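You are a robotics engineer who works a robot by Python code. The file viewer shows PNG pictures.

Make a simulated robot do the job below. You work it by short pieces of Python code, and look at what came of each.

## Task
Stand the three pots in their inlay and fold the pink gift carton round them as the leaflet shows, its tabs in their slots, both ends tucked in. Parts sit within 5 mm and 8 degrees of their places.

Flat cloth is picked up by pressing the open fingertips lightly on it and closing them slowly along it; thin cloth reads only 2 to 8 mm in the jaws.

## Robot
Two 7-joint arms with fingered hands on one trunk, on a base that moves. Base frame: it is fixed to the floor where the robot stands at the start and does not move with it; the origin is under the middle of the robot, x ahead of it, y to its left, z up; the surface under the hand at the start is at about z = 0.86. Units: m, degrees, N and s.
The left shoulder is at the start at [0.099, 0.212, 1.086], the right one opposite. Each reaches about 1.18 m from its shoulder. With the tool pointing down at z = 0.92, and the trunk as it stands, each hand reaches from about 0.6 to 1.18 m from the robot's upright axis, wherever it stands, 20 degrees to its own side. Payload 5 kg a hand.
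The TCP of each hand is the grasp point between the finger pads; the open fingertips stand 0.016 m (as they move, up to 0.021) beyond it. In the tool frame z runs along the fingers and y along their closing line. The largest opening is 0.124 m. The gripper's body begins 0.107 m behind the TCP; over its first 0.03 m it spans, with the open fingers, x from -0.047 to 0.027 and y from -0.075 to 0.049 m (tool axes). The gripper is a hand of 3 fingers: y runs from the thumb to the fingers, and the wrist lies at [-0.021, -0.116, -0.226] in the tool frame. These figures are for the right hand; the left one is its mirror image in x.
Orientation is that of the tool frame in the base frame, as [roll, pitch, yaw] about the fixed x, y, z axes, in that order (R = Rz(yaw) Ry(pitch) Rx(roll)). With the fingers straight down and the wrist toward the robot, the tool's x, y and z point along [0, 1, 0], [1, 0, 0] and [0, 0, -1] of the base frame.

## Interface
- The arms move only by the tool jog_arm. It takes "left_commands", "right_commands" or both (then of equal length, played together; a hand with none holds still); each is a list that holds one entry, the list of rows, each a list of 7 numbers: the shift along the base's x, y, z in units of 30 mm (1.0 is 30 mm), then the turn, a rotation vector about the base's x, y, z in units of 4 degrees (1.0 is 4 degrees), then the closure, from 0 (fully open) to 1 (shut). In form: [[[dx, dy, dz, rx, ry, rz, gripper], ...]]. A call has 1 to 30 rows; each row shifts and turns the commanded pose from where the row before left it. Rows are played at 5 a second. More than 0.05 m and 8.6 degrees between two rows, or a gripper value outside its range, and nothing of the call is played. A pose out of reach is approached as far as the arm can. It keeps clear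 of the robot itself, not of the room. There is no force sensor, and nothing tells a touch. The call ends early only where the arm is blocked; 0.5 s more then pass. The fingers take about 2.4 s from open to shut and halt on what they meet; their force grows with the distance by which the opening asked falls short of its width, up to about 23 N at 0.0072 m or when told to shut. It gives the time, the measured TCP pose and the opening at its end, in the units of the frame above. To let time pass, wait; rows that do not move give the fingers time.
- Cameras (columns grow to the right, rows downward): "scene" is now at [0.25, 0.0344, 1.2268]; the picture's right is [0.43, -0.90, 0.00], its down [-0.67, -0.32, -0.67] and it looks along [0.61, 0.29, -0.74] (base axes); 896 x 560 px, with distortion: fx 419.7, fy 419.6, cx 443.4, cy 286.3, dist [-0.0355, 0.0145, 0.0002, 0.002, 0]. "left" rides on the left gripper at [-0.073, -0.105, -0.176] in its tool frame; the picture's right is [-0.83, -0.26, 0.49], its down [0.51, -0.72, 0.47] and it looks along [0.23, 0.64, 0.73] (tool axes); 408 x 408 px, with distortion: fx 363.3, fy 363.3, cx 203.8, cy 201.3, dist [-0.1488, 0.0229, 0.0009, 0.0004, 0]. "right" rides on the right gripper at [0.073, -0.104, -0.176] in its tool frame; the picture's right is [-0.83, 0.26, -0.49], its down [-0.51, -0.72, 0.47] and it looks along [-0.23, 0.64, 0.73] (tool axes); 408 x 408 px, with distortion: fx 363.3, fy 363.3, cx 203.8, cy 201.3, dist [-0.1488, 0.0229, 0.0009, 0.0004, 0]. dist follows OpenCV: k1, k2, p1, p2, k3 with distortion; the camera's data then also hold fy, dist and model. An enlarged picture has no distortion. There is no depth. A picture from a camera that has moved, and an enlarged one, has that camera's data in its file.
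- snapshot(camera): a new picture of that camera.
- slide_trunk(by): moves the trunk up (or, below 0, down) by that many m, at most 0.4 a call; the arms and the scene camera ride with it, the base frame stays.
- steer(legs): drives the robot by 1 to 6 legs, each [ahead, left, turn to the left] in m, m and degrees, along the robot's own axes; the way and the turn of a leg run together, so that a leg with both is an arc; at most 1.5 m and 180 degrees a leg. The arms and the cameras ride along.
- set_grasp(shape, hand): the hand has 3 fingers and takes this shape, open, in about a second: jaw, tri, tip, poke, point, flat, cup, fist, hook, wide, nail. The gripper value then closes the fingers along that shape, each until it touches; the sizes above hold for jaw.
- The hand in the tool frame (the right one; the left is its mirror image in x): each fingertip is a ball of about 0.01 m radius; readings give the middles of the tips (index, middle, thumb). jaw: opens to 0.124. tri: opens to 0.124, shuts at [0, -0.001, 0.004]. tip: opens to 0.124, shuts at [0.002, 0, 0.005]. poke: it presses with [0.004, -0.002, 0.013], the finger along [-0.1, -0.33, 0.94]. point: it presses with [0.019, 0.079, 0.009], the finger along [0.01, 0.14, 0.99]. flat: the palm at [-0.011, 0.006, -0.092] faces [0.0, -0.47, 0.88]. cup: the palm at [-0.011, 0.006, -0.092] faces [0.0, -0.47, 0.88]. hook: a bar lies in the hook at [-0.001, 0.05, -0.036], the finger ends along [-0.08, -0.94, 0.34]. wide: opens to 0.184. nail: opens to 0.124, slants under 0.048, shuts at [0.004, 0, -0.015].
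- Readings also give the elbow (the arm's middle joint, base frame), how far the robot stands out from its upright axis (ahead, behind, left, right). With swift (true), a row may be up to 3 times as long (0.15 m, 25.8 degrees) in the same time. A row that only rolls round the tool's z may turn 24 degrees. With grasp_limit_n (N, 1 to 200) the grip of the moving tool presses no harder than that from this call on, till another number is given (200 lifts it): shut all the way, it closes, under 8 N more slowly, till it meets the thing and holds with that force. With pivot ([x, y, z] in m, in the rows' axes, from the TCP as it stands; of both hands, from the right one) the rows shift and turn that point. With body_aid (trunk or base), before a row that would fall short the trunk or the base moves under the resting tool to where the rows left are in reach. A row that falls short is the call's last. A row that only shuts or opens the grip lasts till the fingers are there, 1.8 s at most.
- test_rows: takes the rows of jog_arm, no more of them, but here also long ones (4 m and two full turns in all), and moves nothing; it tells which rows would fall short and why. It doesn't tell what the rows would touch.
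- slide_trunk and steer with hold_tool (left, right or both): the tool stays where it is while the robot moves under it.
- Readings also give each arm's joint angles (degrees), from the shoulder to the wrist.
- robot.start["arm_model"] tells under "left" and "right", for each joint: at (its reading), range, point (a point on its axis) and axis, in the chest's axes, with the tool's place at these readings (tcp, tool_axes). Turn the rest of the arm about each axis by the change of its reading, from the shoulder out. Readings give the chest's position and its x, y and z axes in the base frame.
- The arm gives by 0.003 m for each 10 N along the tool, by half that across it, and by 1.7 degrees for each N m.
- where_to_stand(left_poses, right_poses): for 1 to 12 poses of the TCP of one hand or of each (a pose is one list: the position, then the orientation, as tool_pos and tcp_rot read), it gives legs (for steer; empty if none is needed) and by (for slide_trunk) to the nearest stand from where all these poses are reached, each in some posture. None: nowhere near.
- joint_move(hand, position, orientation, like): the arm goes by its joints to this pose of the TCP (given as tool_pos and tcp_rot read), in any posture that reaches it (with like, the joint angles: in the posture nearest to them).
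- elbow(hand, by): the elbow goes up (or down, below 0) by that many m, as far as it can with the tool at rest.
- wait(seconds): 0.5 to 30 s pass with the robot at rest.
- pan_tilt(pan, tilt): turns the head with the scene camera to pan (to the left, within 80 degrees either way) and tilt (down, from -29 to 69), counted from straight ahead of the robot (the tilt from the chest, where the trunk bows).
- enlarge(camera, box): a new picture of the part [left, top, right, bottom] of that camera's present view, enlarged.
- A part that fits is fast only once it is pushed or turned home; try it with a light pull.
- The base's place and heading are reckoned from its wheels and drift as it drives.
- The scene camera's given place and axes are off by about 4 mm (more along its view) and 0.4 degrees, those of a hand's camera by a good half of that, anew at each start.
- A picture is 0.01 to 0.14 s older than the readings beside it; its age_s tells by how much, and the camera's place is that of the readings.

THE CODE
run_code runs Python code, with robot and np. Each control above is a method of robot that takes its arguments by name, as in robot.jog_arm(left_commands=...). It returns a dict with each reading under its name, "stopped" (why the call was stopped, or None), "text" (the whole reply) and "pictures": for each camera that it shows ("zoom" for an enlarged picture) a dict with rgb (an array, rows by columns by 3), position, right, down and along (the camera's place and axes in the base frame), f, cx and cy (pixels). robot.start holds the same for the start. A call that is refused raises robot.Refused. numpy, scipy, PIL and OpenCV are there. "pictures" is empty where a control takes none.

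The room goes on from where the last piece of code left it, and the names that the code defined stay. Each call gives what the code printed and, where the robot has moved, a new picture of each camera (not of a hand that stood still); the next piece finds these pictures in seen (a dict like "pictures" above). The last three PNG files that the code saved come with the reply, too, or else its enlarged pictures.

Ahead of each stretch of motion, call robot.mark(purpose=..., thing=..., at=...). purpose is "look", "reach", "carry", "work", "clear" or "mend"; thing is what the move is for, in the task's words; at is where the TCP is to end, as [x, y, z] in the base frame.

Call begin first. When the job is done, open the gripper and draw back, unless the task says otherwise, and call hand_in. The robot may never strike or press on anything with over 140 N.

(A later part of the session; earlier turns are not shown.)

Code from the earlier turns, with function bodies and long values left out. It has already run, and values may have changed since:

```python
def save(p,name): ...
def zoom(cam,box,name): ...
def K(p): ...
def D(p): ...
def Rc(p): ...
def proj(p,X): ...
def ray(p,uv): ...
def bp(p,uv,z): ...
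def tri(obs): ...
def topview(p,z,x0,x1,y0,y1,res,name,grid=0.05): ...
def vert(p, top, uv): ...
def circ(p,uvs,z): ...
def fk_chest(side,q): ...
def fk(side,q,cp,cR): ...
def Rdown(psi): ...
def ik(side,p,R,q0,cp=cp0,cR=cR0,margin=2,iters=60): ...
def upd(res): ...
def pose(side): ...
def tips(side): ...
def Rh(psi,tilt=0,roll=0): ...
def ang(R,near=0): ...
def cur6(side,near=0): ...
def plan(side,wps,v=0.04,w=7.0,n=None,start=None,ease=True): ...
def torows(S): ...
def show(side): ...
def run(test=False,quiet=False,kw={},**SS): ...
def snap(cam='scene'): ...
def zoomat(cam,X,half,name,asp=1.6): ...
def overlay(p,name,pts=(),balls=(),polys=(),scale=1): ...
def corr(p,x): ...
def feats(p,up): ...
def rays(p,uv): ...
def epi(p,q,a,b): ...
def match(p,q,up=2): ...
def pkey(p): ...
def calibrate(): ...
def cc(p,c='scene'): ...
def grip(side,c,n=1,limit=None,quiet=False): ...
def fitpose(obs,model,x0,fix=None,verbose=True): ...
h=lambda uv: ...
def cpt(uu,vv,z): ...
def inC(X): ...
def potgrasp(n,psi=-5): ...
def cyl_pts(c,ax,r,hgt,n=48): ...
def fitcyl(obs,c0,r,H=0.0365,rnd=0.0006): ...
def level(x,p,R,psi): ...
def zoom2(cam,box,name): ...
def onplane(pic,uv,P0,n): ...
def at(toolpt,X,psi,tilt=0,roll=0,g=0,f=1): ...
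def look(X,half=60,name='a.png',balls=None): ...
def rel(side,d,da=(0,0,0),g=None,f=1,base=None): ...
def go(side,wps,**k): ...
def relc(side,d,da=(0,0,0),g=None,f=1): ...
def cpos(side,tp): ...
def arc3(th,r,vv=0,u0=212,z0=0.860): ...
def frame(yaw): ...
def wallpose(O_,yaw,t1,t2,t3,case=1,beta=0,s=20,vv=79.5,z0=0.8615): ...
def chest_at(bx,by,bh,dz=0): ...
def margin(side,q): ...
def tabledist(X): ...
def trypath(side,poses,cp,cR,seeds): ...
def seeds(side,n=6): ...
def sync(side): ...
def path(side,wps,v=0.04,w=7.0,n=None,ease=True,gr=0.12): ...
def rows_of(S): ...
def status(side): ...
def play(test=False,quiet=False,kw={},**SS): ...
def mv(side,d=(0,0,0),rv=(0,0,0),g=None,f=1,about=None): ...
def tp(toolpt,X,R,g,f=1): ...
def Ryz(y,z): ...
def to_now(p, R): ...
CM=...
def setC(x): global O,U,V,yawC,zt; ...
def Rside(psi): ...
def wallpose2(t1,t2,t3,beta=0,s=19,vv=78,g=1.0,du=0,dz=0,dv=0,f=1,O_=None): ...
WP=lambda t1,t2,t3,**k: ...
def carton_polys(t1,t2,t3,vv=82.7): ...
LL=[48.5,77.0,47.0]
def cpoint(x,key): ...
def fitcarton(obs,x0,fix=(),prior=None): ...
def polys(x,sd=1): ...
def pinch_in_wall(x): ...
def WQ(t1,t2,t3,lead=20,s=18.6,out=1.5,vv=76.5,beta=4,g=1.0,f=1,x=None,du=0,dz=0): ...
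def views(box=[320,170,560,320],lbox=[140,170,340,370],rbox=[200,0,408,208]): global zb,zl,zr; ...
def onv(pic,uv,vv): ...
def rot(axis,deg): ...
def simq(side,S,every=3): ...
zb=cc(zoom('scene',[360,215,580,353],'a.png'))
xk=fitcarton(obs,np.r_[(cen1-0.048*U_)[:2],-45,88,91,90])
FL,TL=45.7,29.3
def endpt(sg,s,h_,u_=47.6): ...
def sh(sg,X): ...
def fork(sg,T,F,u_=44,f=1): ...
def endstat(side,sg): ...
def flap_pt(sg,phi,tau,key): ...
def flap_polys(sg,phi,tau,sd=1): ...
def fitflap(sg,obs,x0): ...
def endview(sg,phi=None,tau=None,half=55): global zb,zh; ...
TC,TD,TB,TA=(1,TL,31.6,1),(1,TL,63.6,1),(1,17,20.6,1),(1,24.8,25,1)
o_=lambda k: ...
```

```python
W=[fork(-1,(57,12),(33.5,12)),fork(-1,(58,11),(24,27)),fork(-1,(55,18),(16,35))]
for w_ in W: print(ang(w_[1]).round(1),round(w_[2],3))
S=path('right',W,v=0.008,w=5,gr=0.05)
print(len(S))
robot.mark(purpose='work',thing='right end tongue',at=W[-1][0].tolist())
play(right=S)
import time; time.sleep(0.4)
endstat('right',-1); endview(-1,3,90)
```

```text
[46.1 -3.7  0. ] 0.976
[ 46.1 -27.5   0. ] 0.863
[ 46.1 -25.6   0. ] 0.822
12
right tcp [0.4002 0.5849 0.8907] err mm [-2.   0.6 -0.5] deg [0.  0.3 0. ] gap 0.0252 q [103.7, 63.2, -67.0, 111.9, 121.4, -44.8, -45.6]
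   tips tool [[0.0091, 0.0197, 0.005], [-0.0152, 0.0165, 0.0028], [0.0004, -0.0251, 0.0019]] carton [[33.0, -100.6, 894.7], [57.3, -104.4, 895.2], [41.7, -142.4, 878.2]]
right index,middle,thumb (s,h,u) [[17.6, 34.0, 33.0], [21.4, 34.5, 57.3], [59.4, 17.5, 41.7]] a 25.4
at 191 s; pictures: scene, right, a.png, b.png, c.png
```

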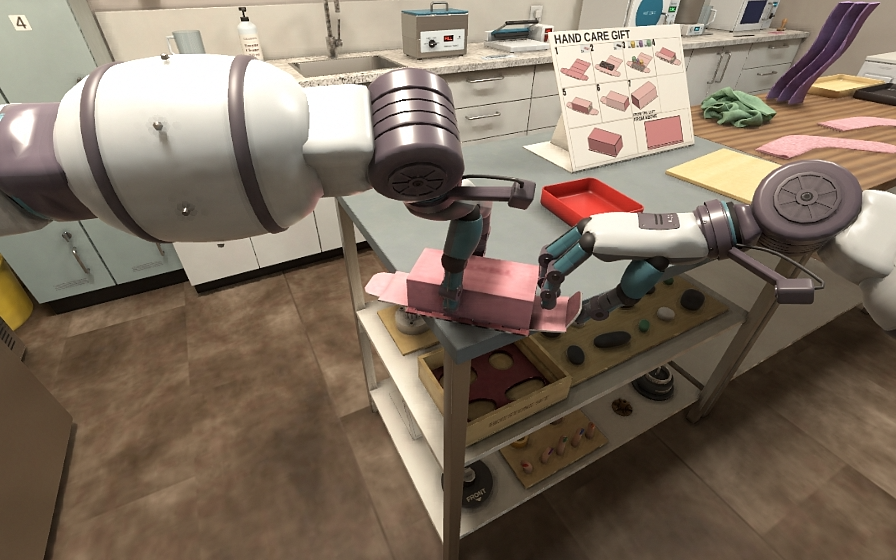

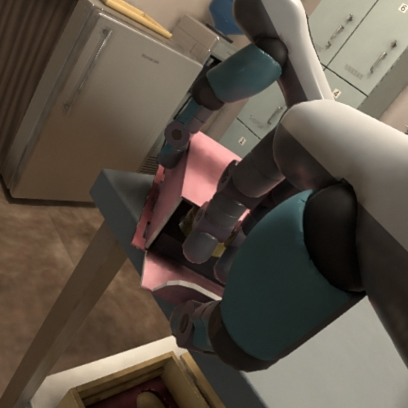

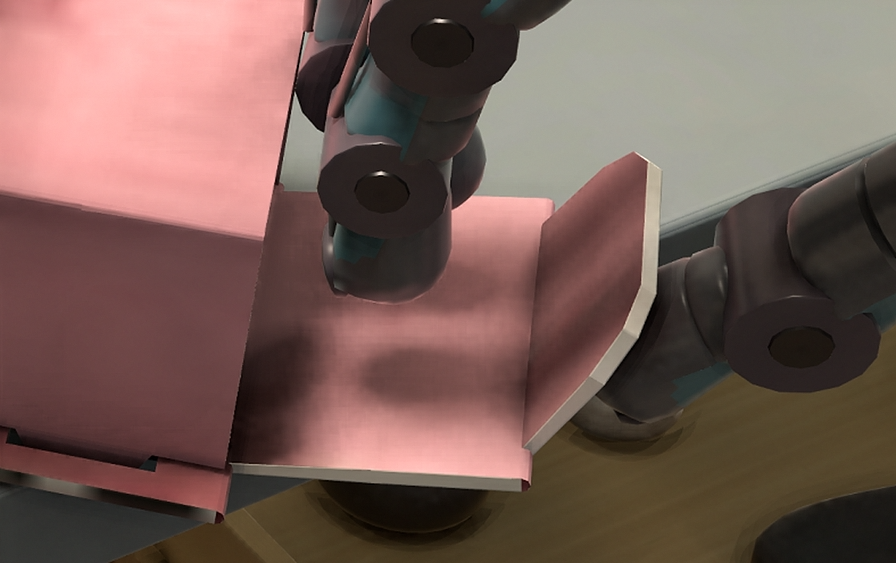

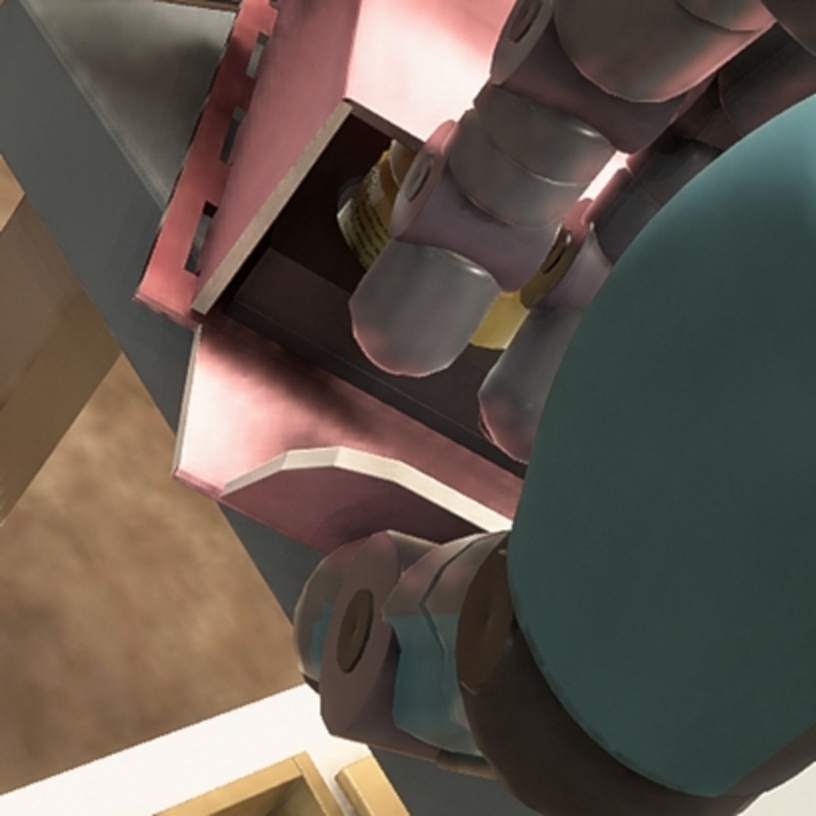

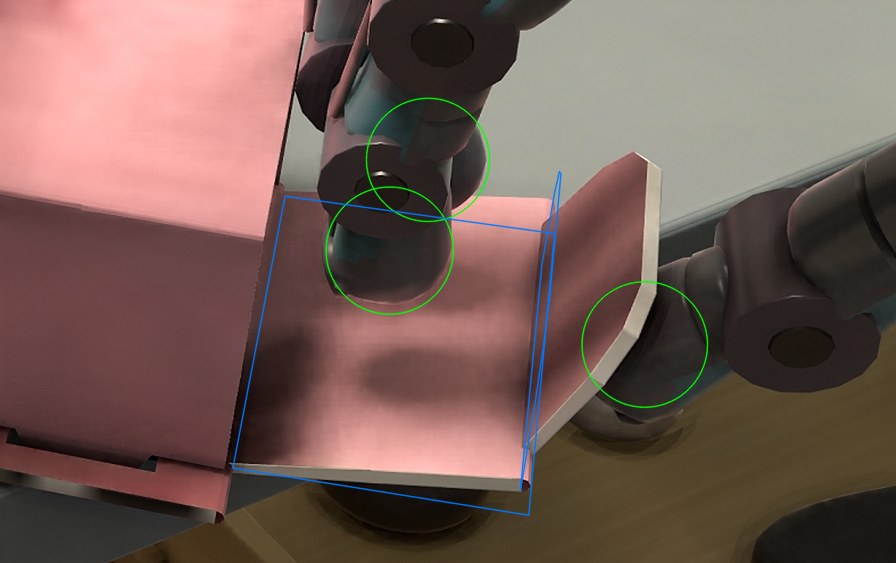

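```python
print({k:globals()[k] for k in ['TC','TD','TB','TA']})
status('left')
```

```text
{'TC': (1, 29.3, 31.6, 1), 'TD': (1, 29.3, 63.6, 1), 'TB': (1, 17, 20.6, 1), 'TA': (1, 24.8, 25, 1)}
left tcp [0.5058 0.6772 0.8965] err mm [2.4 0.6 2. ] deg [ 0.3 -0.3  0.3] gap 0.0731 q [129.9, 37.8, -89.5, 116.3, 59.6, -76.2, 68.3]
   tips tool [[-0.0078, 0.0424, 0.0047], [0.0153, 0.0417, 0.0051], [-0.0001, -0.0517, 0.0028]] carton [[96.4, 10.9, 891.7], [96.0, 34.0, 891.5], [2.4, 19.8, 893.7]]
at 191 s; pictures: none, as the robot has not moved
```

```python
print(xk, LL)
zs=cc(zoomat('scene',cpt(40,0,0.885),90,'d.png'))
overlay(zs,'e.png',polys=polys(xk),balls=list(tips('right'))+list(tips('left')))
fitflap(-1,[(zb,TC,(640,289)),(zb,TD,(647,161)),(zb,(0,FL,11.8,1),(524,479)),(zh,o_(TC),h((336,469))),(zh,o_(TB),h((224,495)))],[10,60])
```

```text
[  0.4545   0.7009 -43.9366  88.2409  89.7483  90.3591] [48.5, 77.0, 47.0]
flap 8.4 tongue 58.0 tip [56.9 33.6 47.6] res [1.8 2.4 2.5 6.4 5.7]
at 191 s; pictures: d.png, e.png
```

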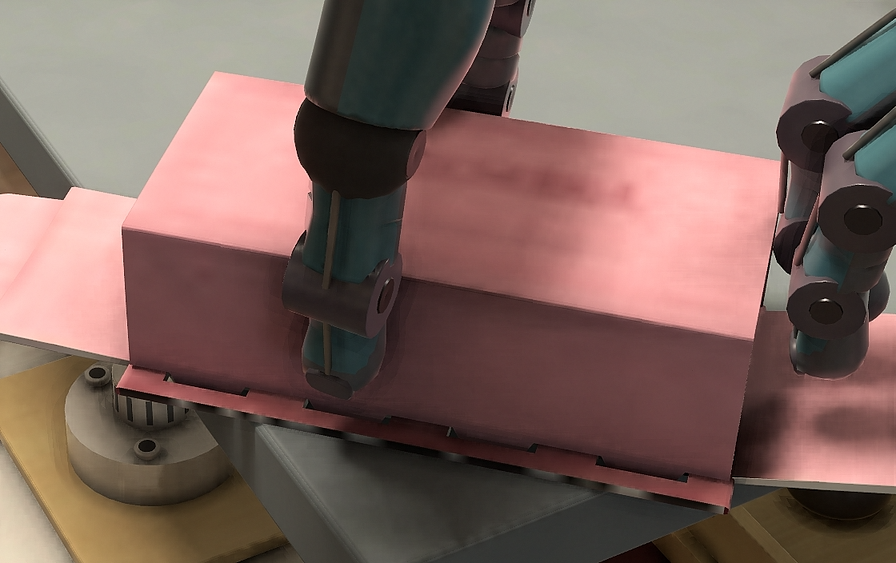

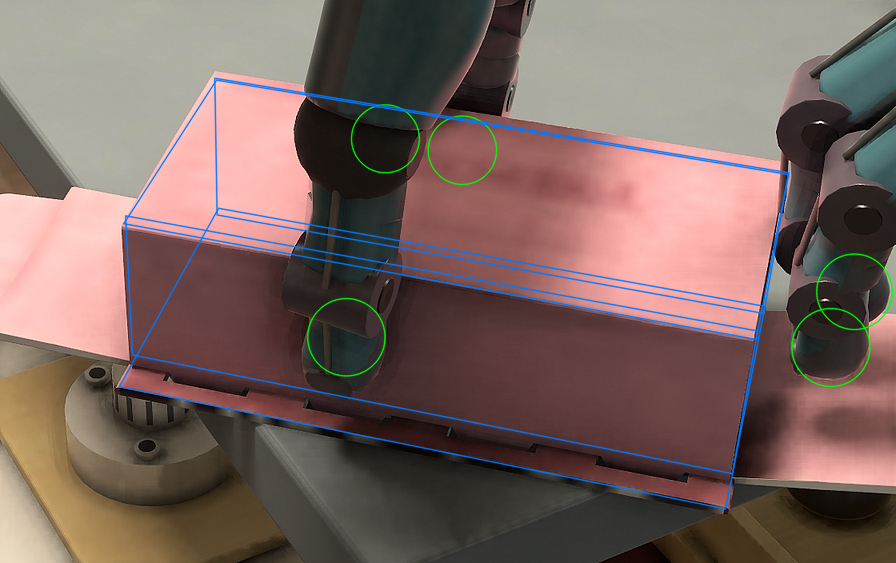

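```python
W=[fork(-1,(66,17),(30,42)),fork(-1,(72,23),(41,49)),fork(-1,(64,23.5),(33,49.5)),fork(-1,(57,22.5),(26,48.5))]
for w_ in W: print(ang(w_[1]).round(1),round(w_[2],3))
S=path('right',W,v=0.008,w=5,gr=0.05)
print(len(S))
play(test=True,right=S)
robot.mark(purpose='work',thing='right end tongue',at=W[-1][0].tolist())
play(right=S)
time.sleep(0.4)
endstat('right',-1); status('left'); endview(-1,3,90)
```

```text
[ 46.1 -36.7   0. ] 0.812
[ 46.1 -42.1  -0. ] 0.839
[ 46.1 -42.1  -0. ] 0.839
[ 46.1 -42.1  -0. ] 0.839
9
8 rows: every row is in reach
right fingertips at the last pose, as now bent (base frame): [[0.403, 0.599, 0.909], [0.418, 0.58, 0.909], [0.385, 0.568, 0.881]]
right tcp [0.395  0.5778 0.8992] err mm [-2.3 -1.4 -0.5] deg [-0.3 -0.1 -0.2] gap 0.0197 q [89.2, 65.3, -56.2, 110.9, 142.2, -38.9, -68.5]
   tips tool [[0.0092, 0.0192, 0.0044], [-0.0156, 0.0197, 0.0053], [-0.0005, -0.0209, 0.0043]] carton [[34.1, -112.0, 908.7], [58.9, -111.1, 908.5], [43.8, -141.9, 882.0]]
right index,middle,thumb (s,h,u) [[29.0, 48.0, 34.1], [28.1, 47.8, 58.9], [58.9, 21.3, 43.8]] a 42.0
left tcp [0.504  0.678  0.8963] err mm [0.6 1.4 1.8] deg [ 0.2 -0.2  0.3] gap 0.0731 q [129.8, 37.7, -89.5, 116.2, 59.5, -76.1, 68.2]
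   tips tool [[-0.0078, 0.0424, 0.0047], [0.0153, 0.0417, 0.0051], [-0.0001, -0.0517, 0.0028]] carton [[94.5, 10.2, 891.6], [94.1, 33.3, 891.3], [0.5, 19.2, 893.5]]
at 193 s; pictures: scene, right, a.png, b.png, c.png
```

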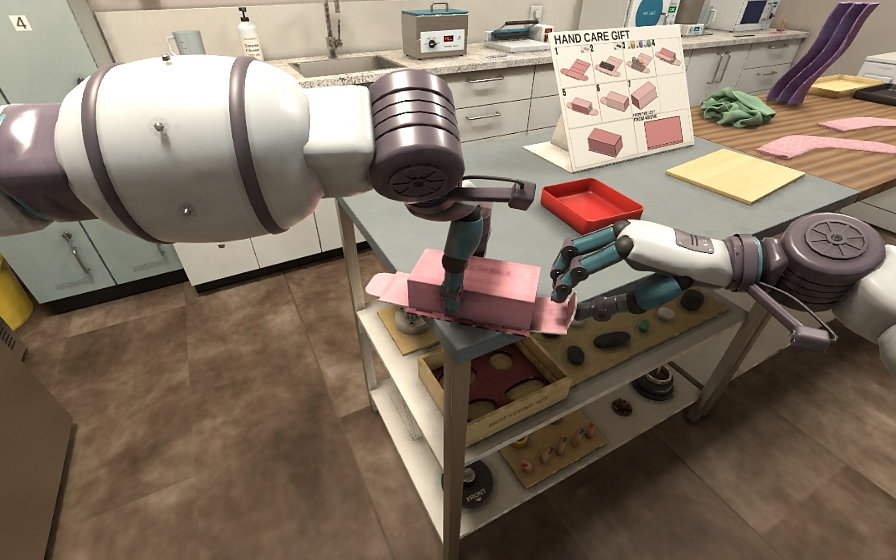

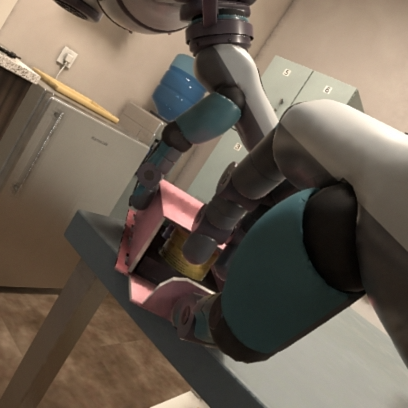

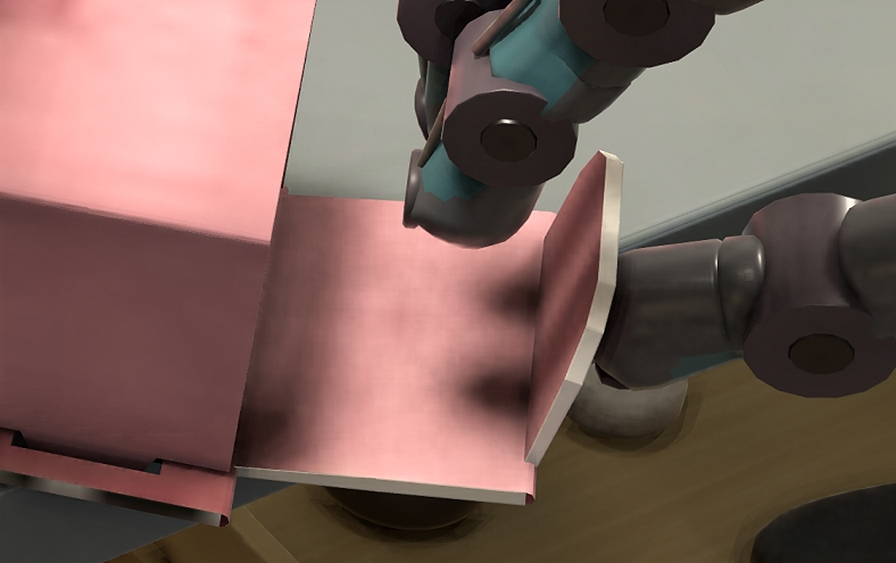

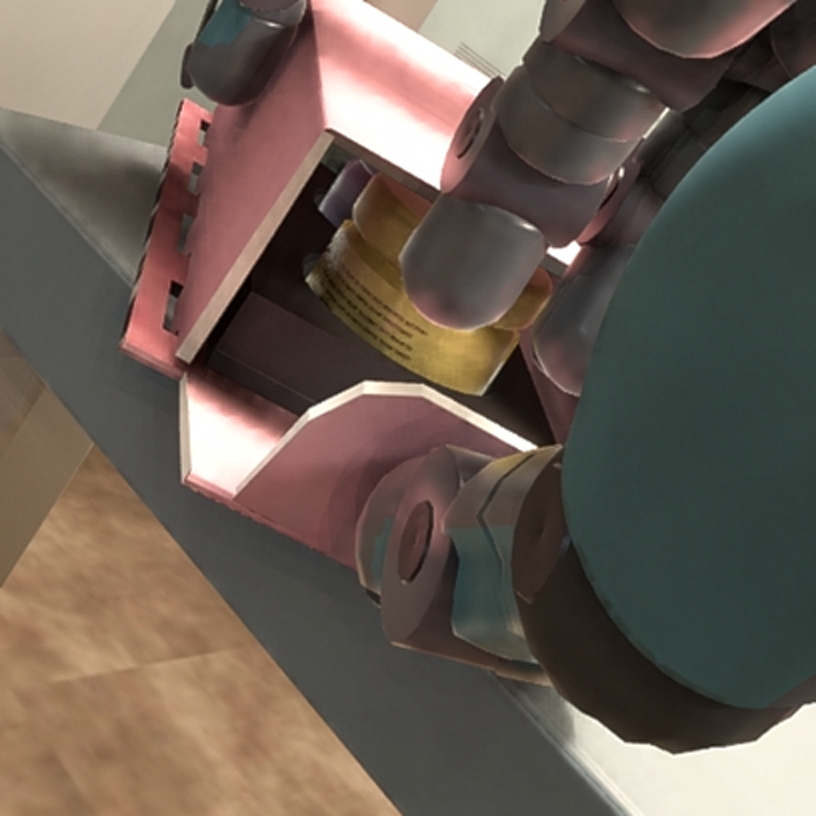

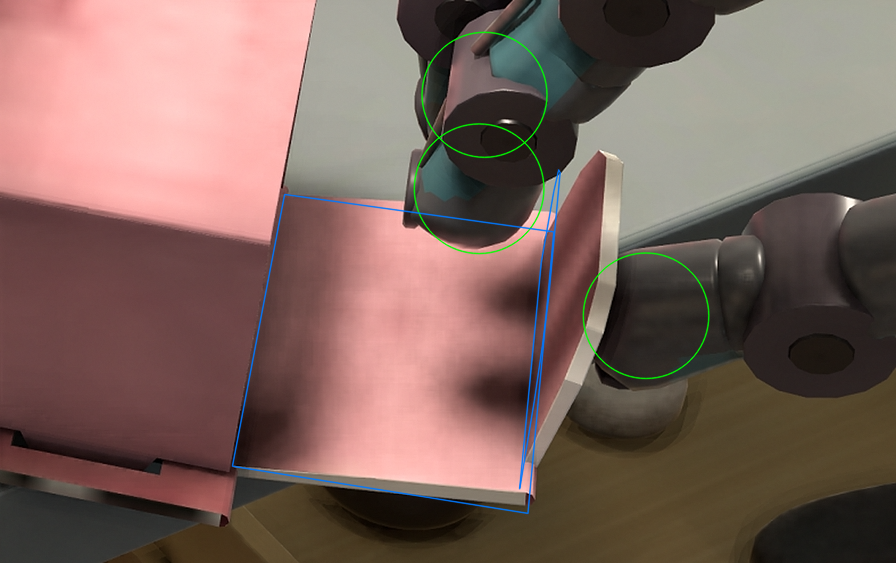

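```python
W=[fork(-1,(52,21.5),(22,47.5)),fork(-1,(46,20.5),(17.5,46.5))]
S=path('right',W,v=0.005,w=5,gr=0.05)
print(len(S))
robot.mark(purpose='work',thing='right end tongue',at=W[-1][0].tolist())
play(right=S)
time.sleep(0.4)
endstat('right',-1); endview(-1,3,108)
```

```text
5
right tcp [0.4006 0.5861 0.899 ] err mm [-3.4  0.   1.4] deg [-0.3  0.3 -0.1] gap 0.0176 q [87.0, 64.0, -54.7, 110.5, 144.0, -38.3, -70.8]
   tips tool [[0.0073, 0.0183, 0.005], [-0.0163, 0.0186, 0.0054], [0.0006, -0.0223, 0.0046]] carton [[34.3, -102.8, 908.2], [57.9, -102.3, 908.1], [40.9, -132.2, 880.2]]
right index,middle,thumb (s,h,u) [[19.8, 47.5, 34.3], [19.3, 47.4, 57.9], [49.2, 19.5, 40.9]] a 44.2
at 194 s; pictures: scene, right, a.png, b.png, c.png
```

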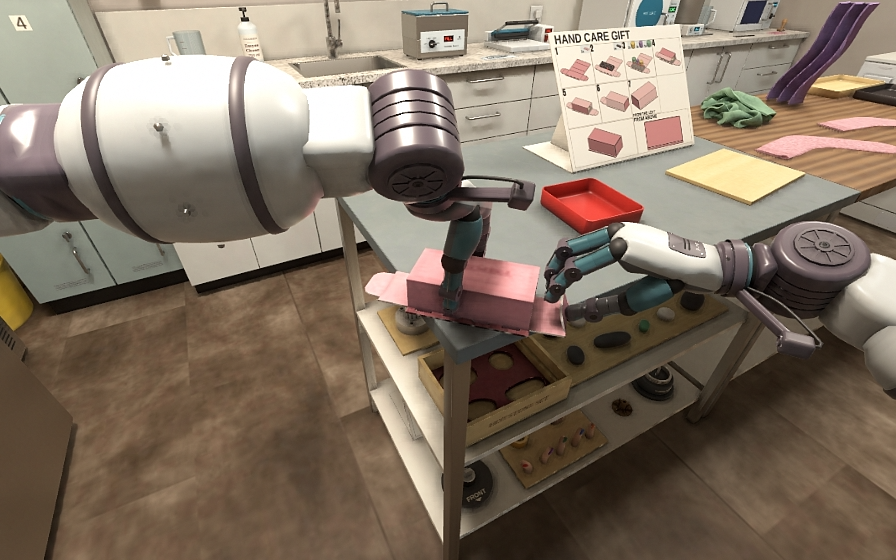

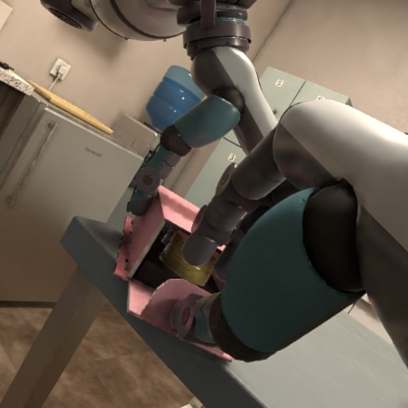

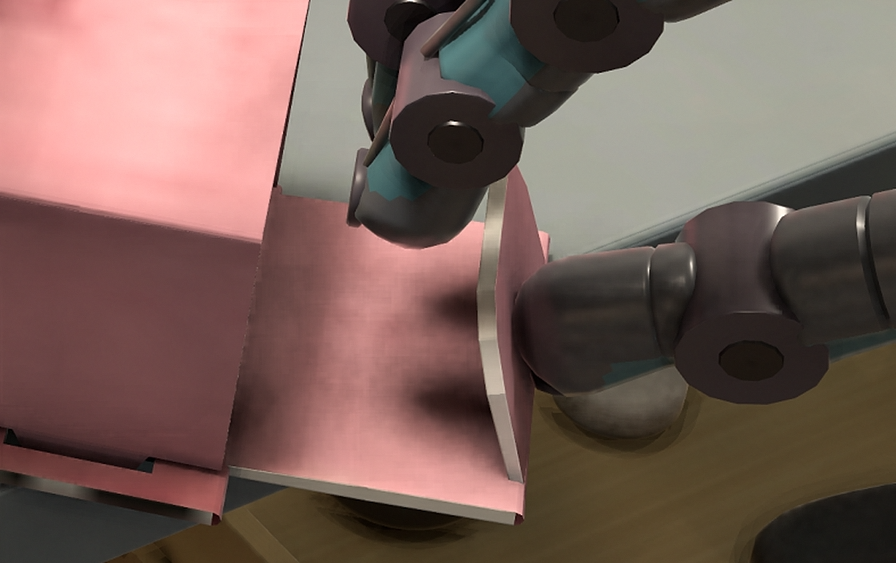

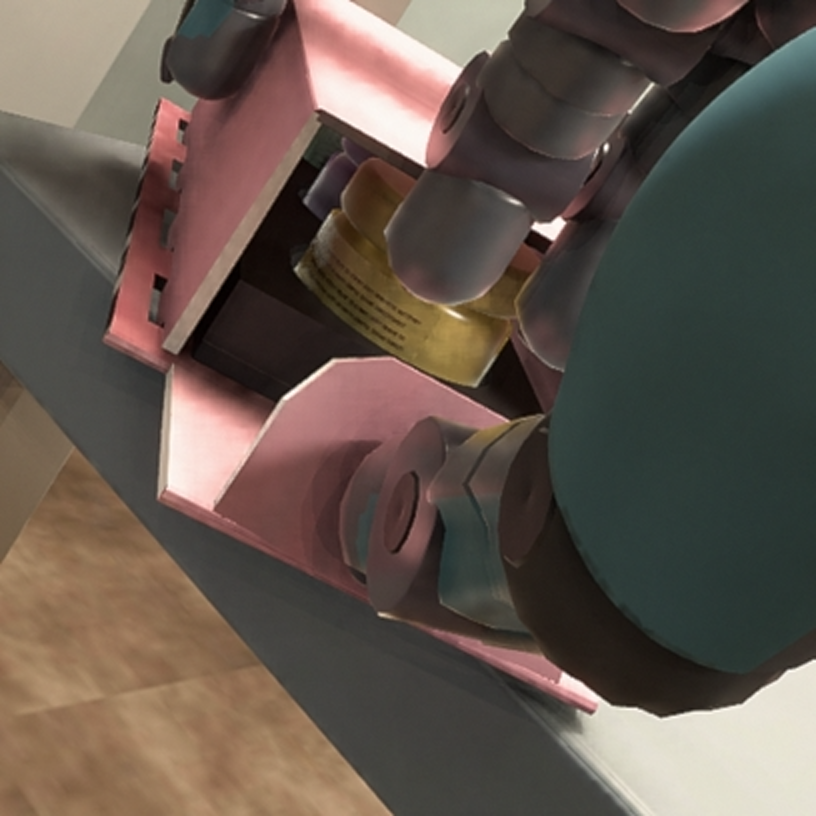

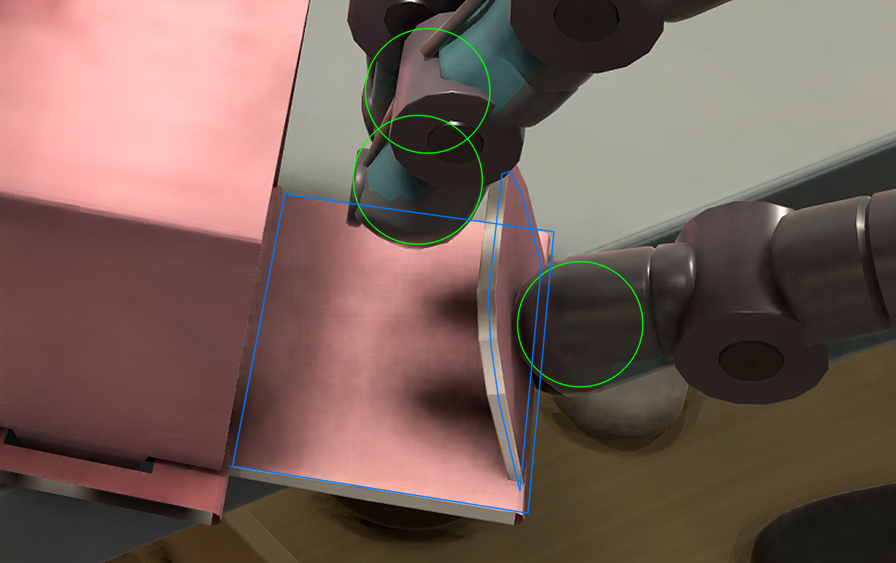

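```python
W=[fork(-1,(58,19),(28,50)),fork(-1,(66,4),(22,62)),fork(-1,(58,-15),(8,66)),fork(-1,(38,-15.5),(-7,63))]
for w_ in W: print(ang(w_[1]).round(1),round(w_[2],3))
print(endpt(-1,38,-15.5,44))
print([ (j['range']) for j in robot.start['arm_model']['right']['joints']] if 'joints' in robot.start['arm_model']['right'] else robot.start['arm_model']['right'])
S=path('right',W,v=0.014,w=5,gr=0.08)
print(len(S))
play(test=True,right=S)
W2=W+[fork(-1,(38,12),(-5,62)),fork(-1,(38,21),(15,68)),fork(-1,(36,24),(22,48)),fork(-1,(29.4,32),(12.6,52)),fork(-1,(11,38),(-12,72)),fork(-1,(3,38),(-17,77))]
for w_ in W2[4:]: print(ang(w_[1]).round(1),round(w_[2],3))
play(test=True,right=path('right',W2,v=0.014,w=5,gr=0.08))
```

```text
[ 46.1 -47.9   0. ] 0.818
[ 46.1 -54.   -0. ] 0.578
[ 46.1 -59.2   0. ] 0.398
[ 46.1 -61.1   0. ] 0.436
[0.4012 0.5832 0.8452]
{'at': [110.88, 36.02, -44.77, 121.46, 57.24, -115.17, 61.16], 'range': [[-66.0, 170.0], [-23.0, 147.0], [-147.0, 147.0], [2.0, 144.0], [-164.0, 164.0], [-115.0, 115.0], [-172.0, 172.0]], 'point': [[0.02, -0.128, 0.0], [0.02, -0.2117, 0.0], [0.1284, -0.2961, 0.0414], [0.3863, -0.4726, 0.167], [0.3724, -0.368, 0.2675], [0.2883, -0.1299, 0.4301], [0.3409, -0.1299, 0.4141]], 'axis': [[0.0, -1.0, 0.0], [0.3564, 0.0, -0.9344], [0.7557, -0.5881, 0.2882], [-0.6411, -0.5742, 0.5092], [-0.2802, 0.7928, 0.5413], [0.2539, -0.4826, 0.8382], [0.957, -0.0002, -0.29]], 'slides': [False, False, False, False, False, False, False], 'tcp': [0.5148, -0.1086, 0.3163], 'tool_axes': [[0.0003, 1.0, 0.0002], [0.8076, -0.0004, 0.5898], [0.5898, 0.0, -0.8076]]}
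11
10 rows: every row is in reach
right fingertips at the last pose, as now bent (base frame): [[0.417, 0.613, 0.9], [0.435, 0.597, 0.901], [0.409, 0.593, 0.866]]
[ 46.1 -50.6  -0. ] 0.634
[ 46.1 -65.6   0. ] 0.744
[ 46.1 -62.8   0. ] 0.942
[ 46.1 -53.3  -0. ] 0.955
[ 46.1 -58.   -0. ] 0.835
[ 46.1 -64.8  -0. ] 0.812
23 rows: every row is in reach
right fingertips at the last pose, as now bent (base frame): [[0.432, 0.629, 0.935], [0.45, 0.612, 0.936], [0.425, 0.61, 0.899]]
at 194 s; pictures: scene
```

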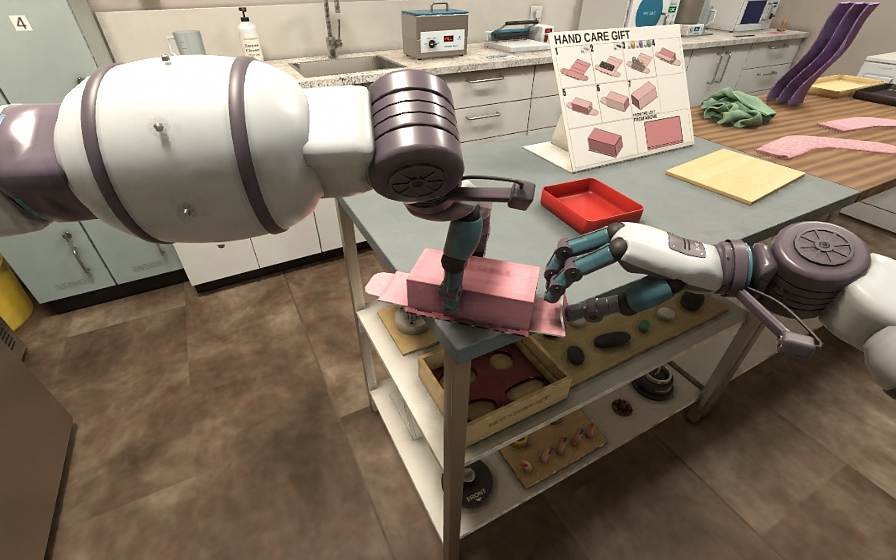

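```python
W=[fork(-1,(60,19),(29,51)),fork(-1,(68,3),(23,62)),fork(-1,(59,-16),(8,66)),fork(-1,(39,-15.5),(-7,63.5))]
S=path('right',W,v=0.014,w=5,gr=0.055)
print(len(S))
robot.mark(purpose='reach',thing='right end flap',at=W[-1][0].tolist())
play(right=S)
time.sleep(0.4)
endstat('right',-1); endview(-1,2,92)
```

```text
13
right tcp [0.4124 0.5955 0.8889] err mm [-1.9 -1.3  1.6] deg [-0.1 -0.1 -0.2] gap 0.0678 q [61.5, 49.6, -26.4, 107.4, 143.0, -44.7, -77.6]
   tips tool [[0.0095, 0.045, 0.0053], [-0.0146, 0.0389, 0.0028], [0.0001, -0.0485, 0.0035]] carton [[34.0, -77.7, 925.5], [58.1, -83.0, 921.5], [43.4, -125.1, 844.9]]
right index,middle,thumb (s,h,u) [[-5.3, 64.8, 34.0], [0.0, 60.8, 58.1], [42.1, -15.8, 43.4]] a 60.7
at 197 s; pictures: scene, right, a.png, b.png, c.png
```

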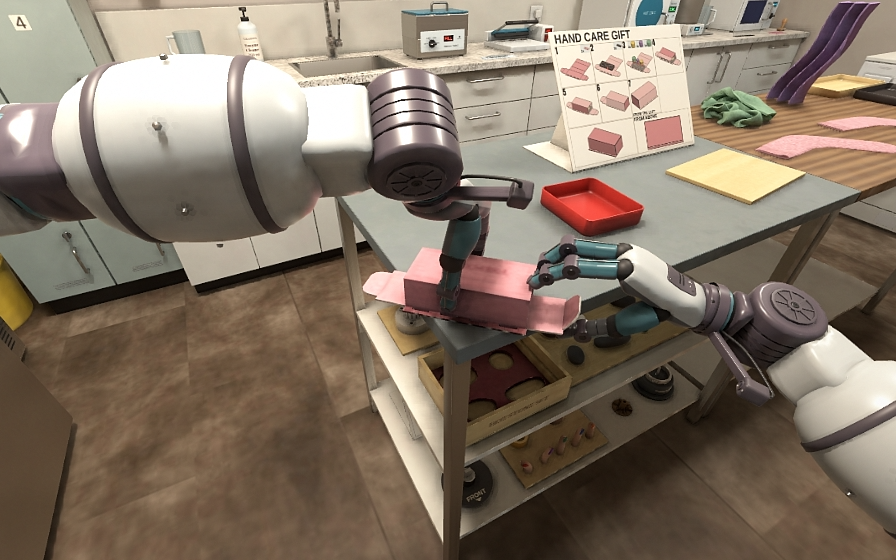

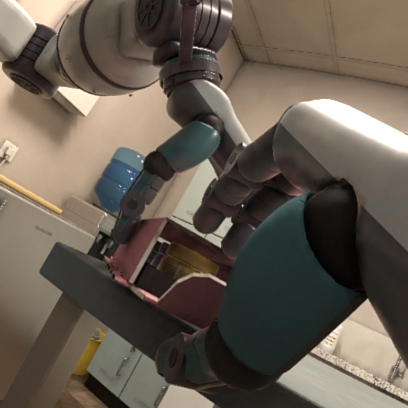

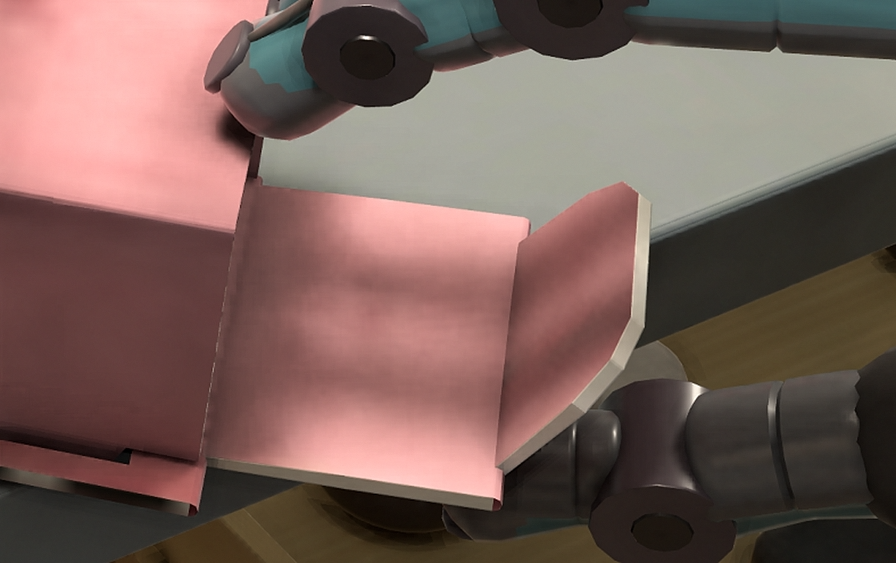

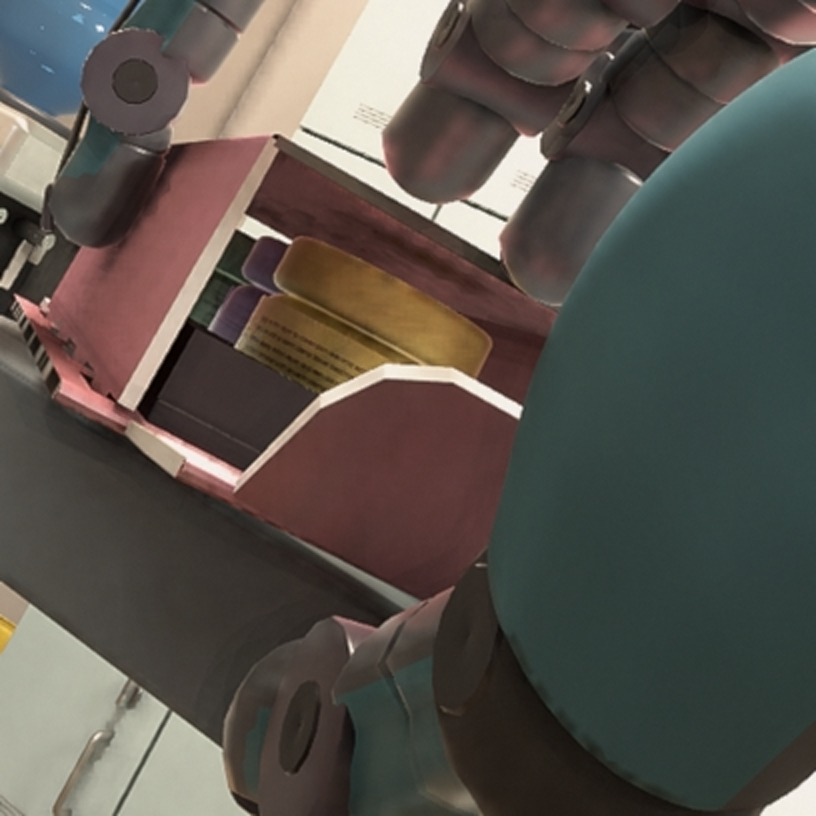

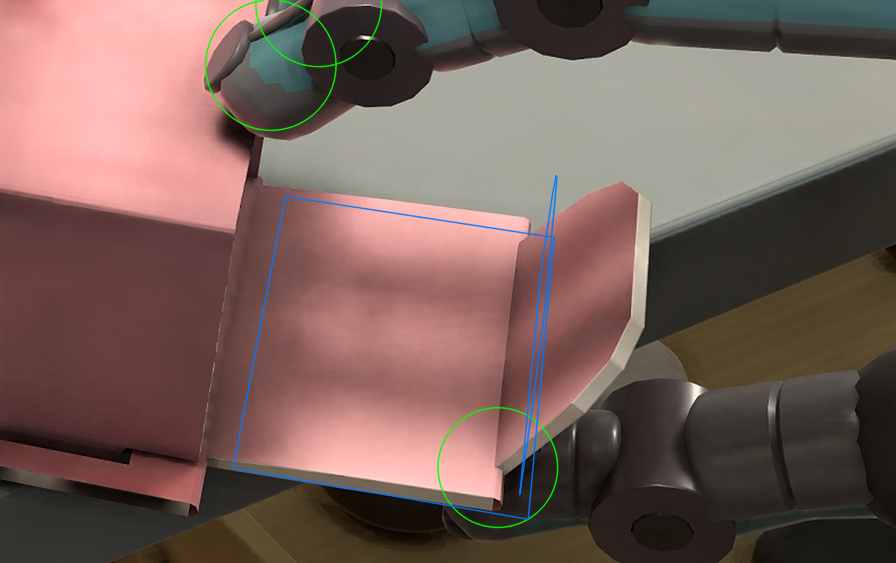

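```python
status('left')
zs=cc(zoomat('scene',cpt(40,0,0.885),90,'d.png'))
overlay(zs,'e.png',polys=polys(xk),balls=list(tips('right'))+list(tips('left')))
print(CM.keys())
```

```text
left tcp [0.5075 0.6784 0.8959] err mm [4.1 1.8 1.4] deg [ 0.5 -0.4  0.4] gap 0.073 q [129.9, 37.9, -89.5, 116.2, 59.6, -76.2, 68.1]
   tips tool [[-0.0078, 0.0424, 0.0047], [0.0159, 0.0427, 0.0052], [0.0022, -0.0524, 0.0024]] carton [[96.8, 13.0, 891.0], [97.4, 36.7, 890.8], [2.1, 24.1, 893.6]]
dict_keys(['lipL', 'lipR', 'fLr', 'fLf', 'fLb', 'fLbr', 'fRr', 'fRf', 'fRb', 'fRbr', 'tLc', 'tLd', 'tRc', 'tRd', 'endL', 'endR', 'h1L', 'h1R', 's1a', 's1b', 's1c', 's1d', 's2a', 's2b', 's2c', 's2d', 's3a', 's3b', 's3c', 's3d', 's4a', 's4b', 's4c', 's4d'])
at 197 s; pictures: d.png, e.png
```

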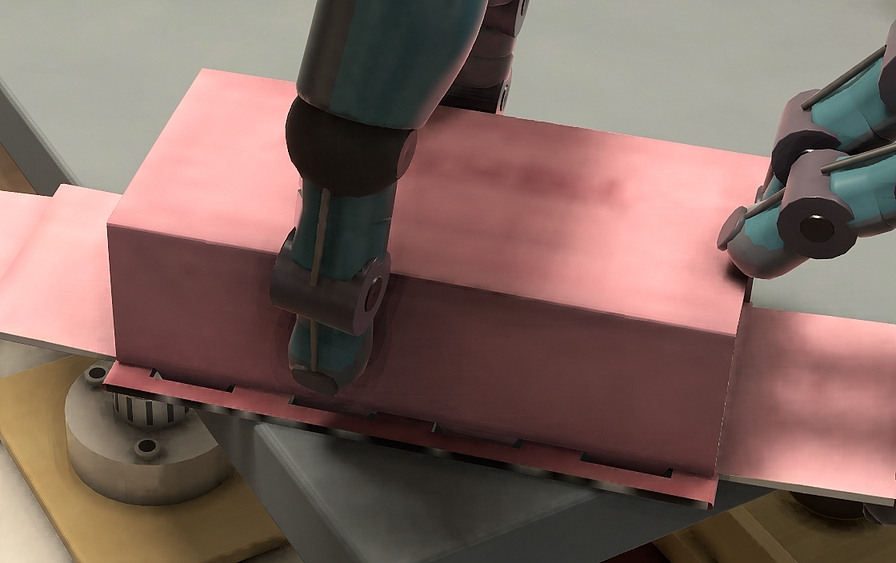

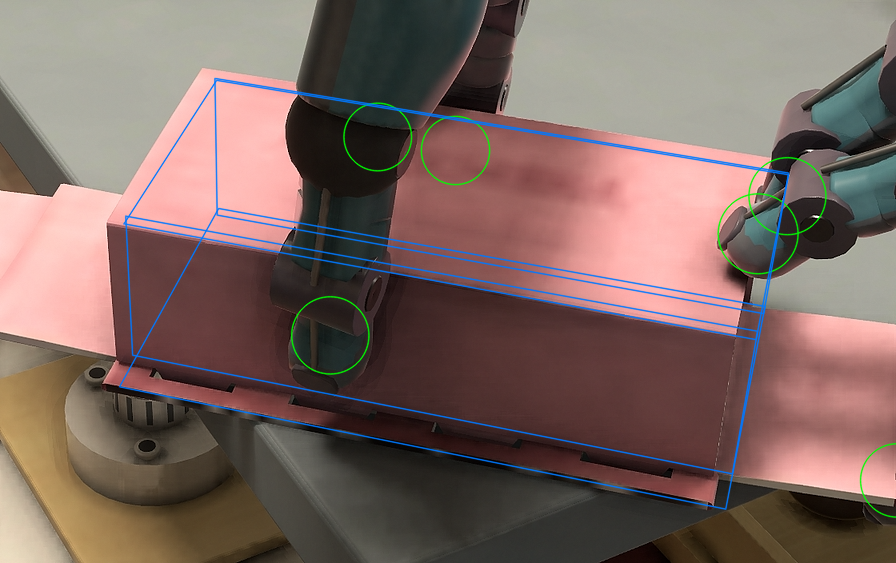

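```python
W=[fork(-1,(46,-15.5),(1,69)),fork(-1,(44,-15.5),(-3,69),f=0.4),fork(-1,(37,-15),(-10,67)),fork(-1,(36,-14),(-11,61))]
for w_ in W: print(ang(w_[1]).round(1),round(w_[2],3))
S=path('right',W,v=0.006,w=3,gr=0.04)
print(len(S))
robot.mark(purpose='mend',thing='right end flap',at=W[-1][0].tolist())
play(right=S)
time.sleep(0.4)
endstat('right',-1); status('left'); endview(-1,2,60)
```

```text
[ 46.1 -62.9  -0. ] 0.393
[ 46.1 -61.8  -0. ] 0.386
[ 46.1 -61.1  -0. ] 0.403
[ 46.1 -58.9   0. ] 0.452
8
right tcp [0.4169 0.5993 0.8877] err mm [ 0.1 -0.1  0.8] deg [-0.1 -0.1 -0.1] gap 0.0675 q [62.7, 49.2, -27.1, 107.6, 139.5, -44.8, -74.4]
   tips tool [[0.009, 0.043, 0.0048], [-0.0162, 0.0458, 0.0047], [0.0005, -0.0423, 0.004]] carton [[35.0, -72.2, 922.0], [60.2, -70.9, 924.5], [43.7, -117.0, 849.4]]
right index,middle,thumb (s,h,u) [[-10.8, 61.3, 35.0], [-12.1, 63.8, 60.2], [34.0, -11.3, 43.7]] a 58.9
left tcp [0.5054 0.6773 0.8962] err mm [2.  0.7 1.7] deg [0.3 0.3 0.2] gap 0.0742 q [129.6, 37.8, -89.5, 116.1, 59.9, -75.8, 68.0]
   tips tool [[-0.0078, 0.0424, 0.0047], [0.0151, 0.0435, 0.0054], [-0.0005, -0.0518, 0.0045]] carton [[96.0, 10.6, 891.2], [97.4, 33.5, 890.5], [1.9, 19.3, 892.1]]
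at 199 s; pictures: scene, right, a.png, b.png, c.png
```

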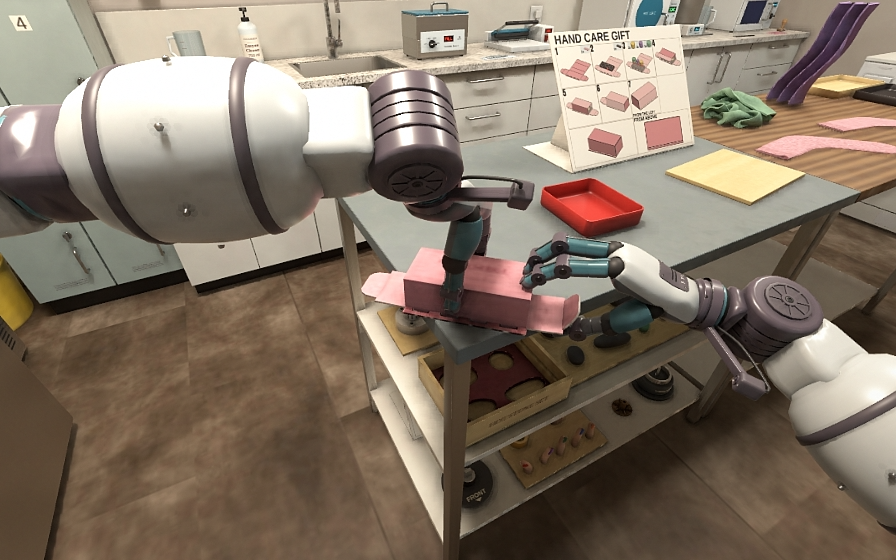

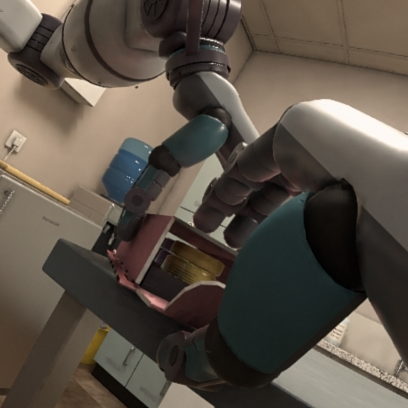

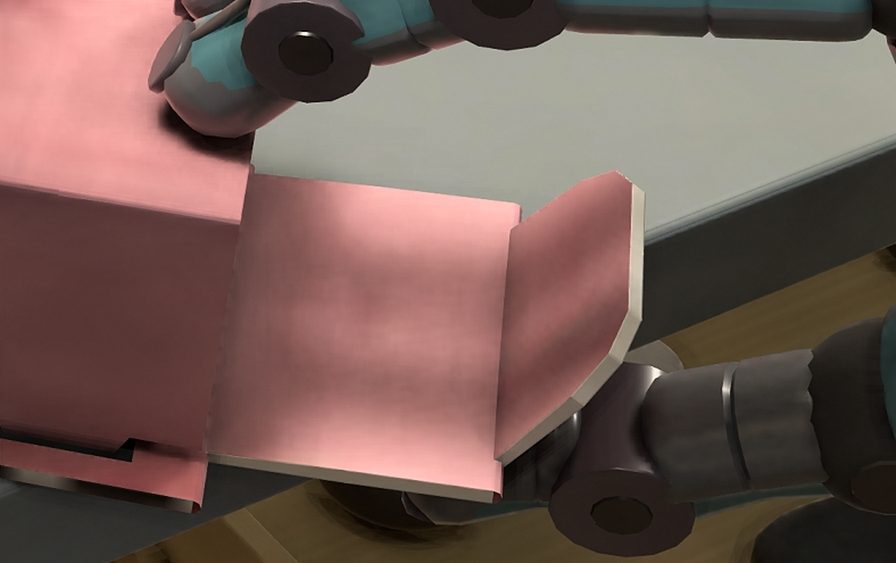

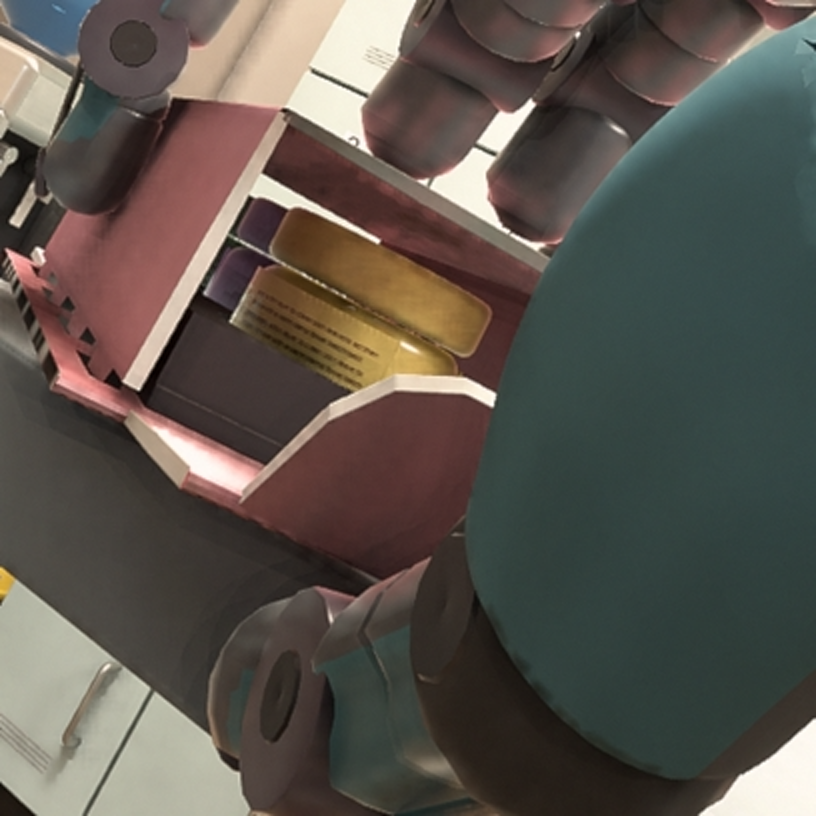

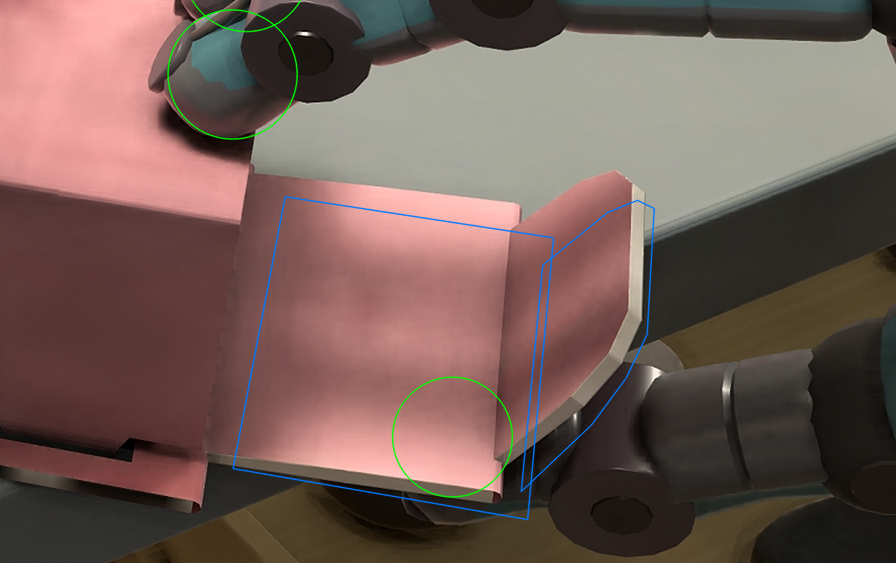

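```python
zs=cc(zoomat('scene',cpt(40,0,0.885),90,'d.png'))
overlay(zs,'e.png',polys=polys(xk),balls=list(tips('right'))+list(tips('left')))
z2=cc(zoom2('right',[95,200,215,320],'f.png'),'right')
```

```text
at 199 s; pictures: d.png, e.png, f.png
```

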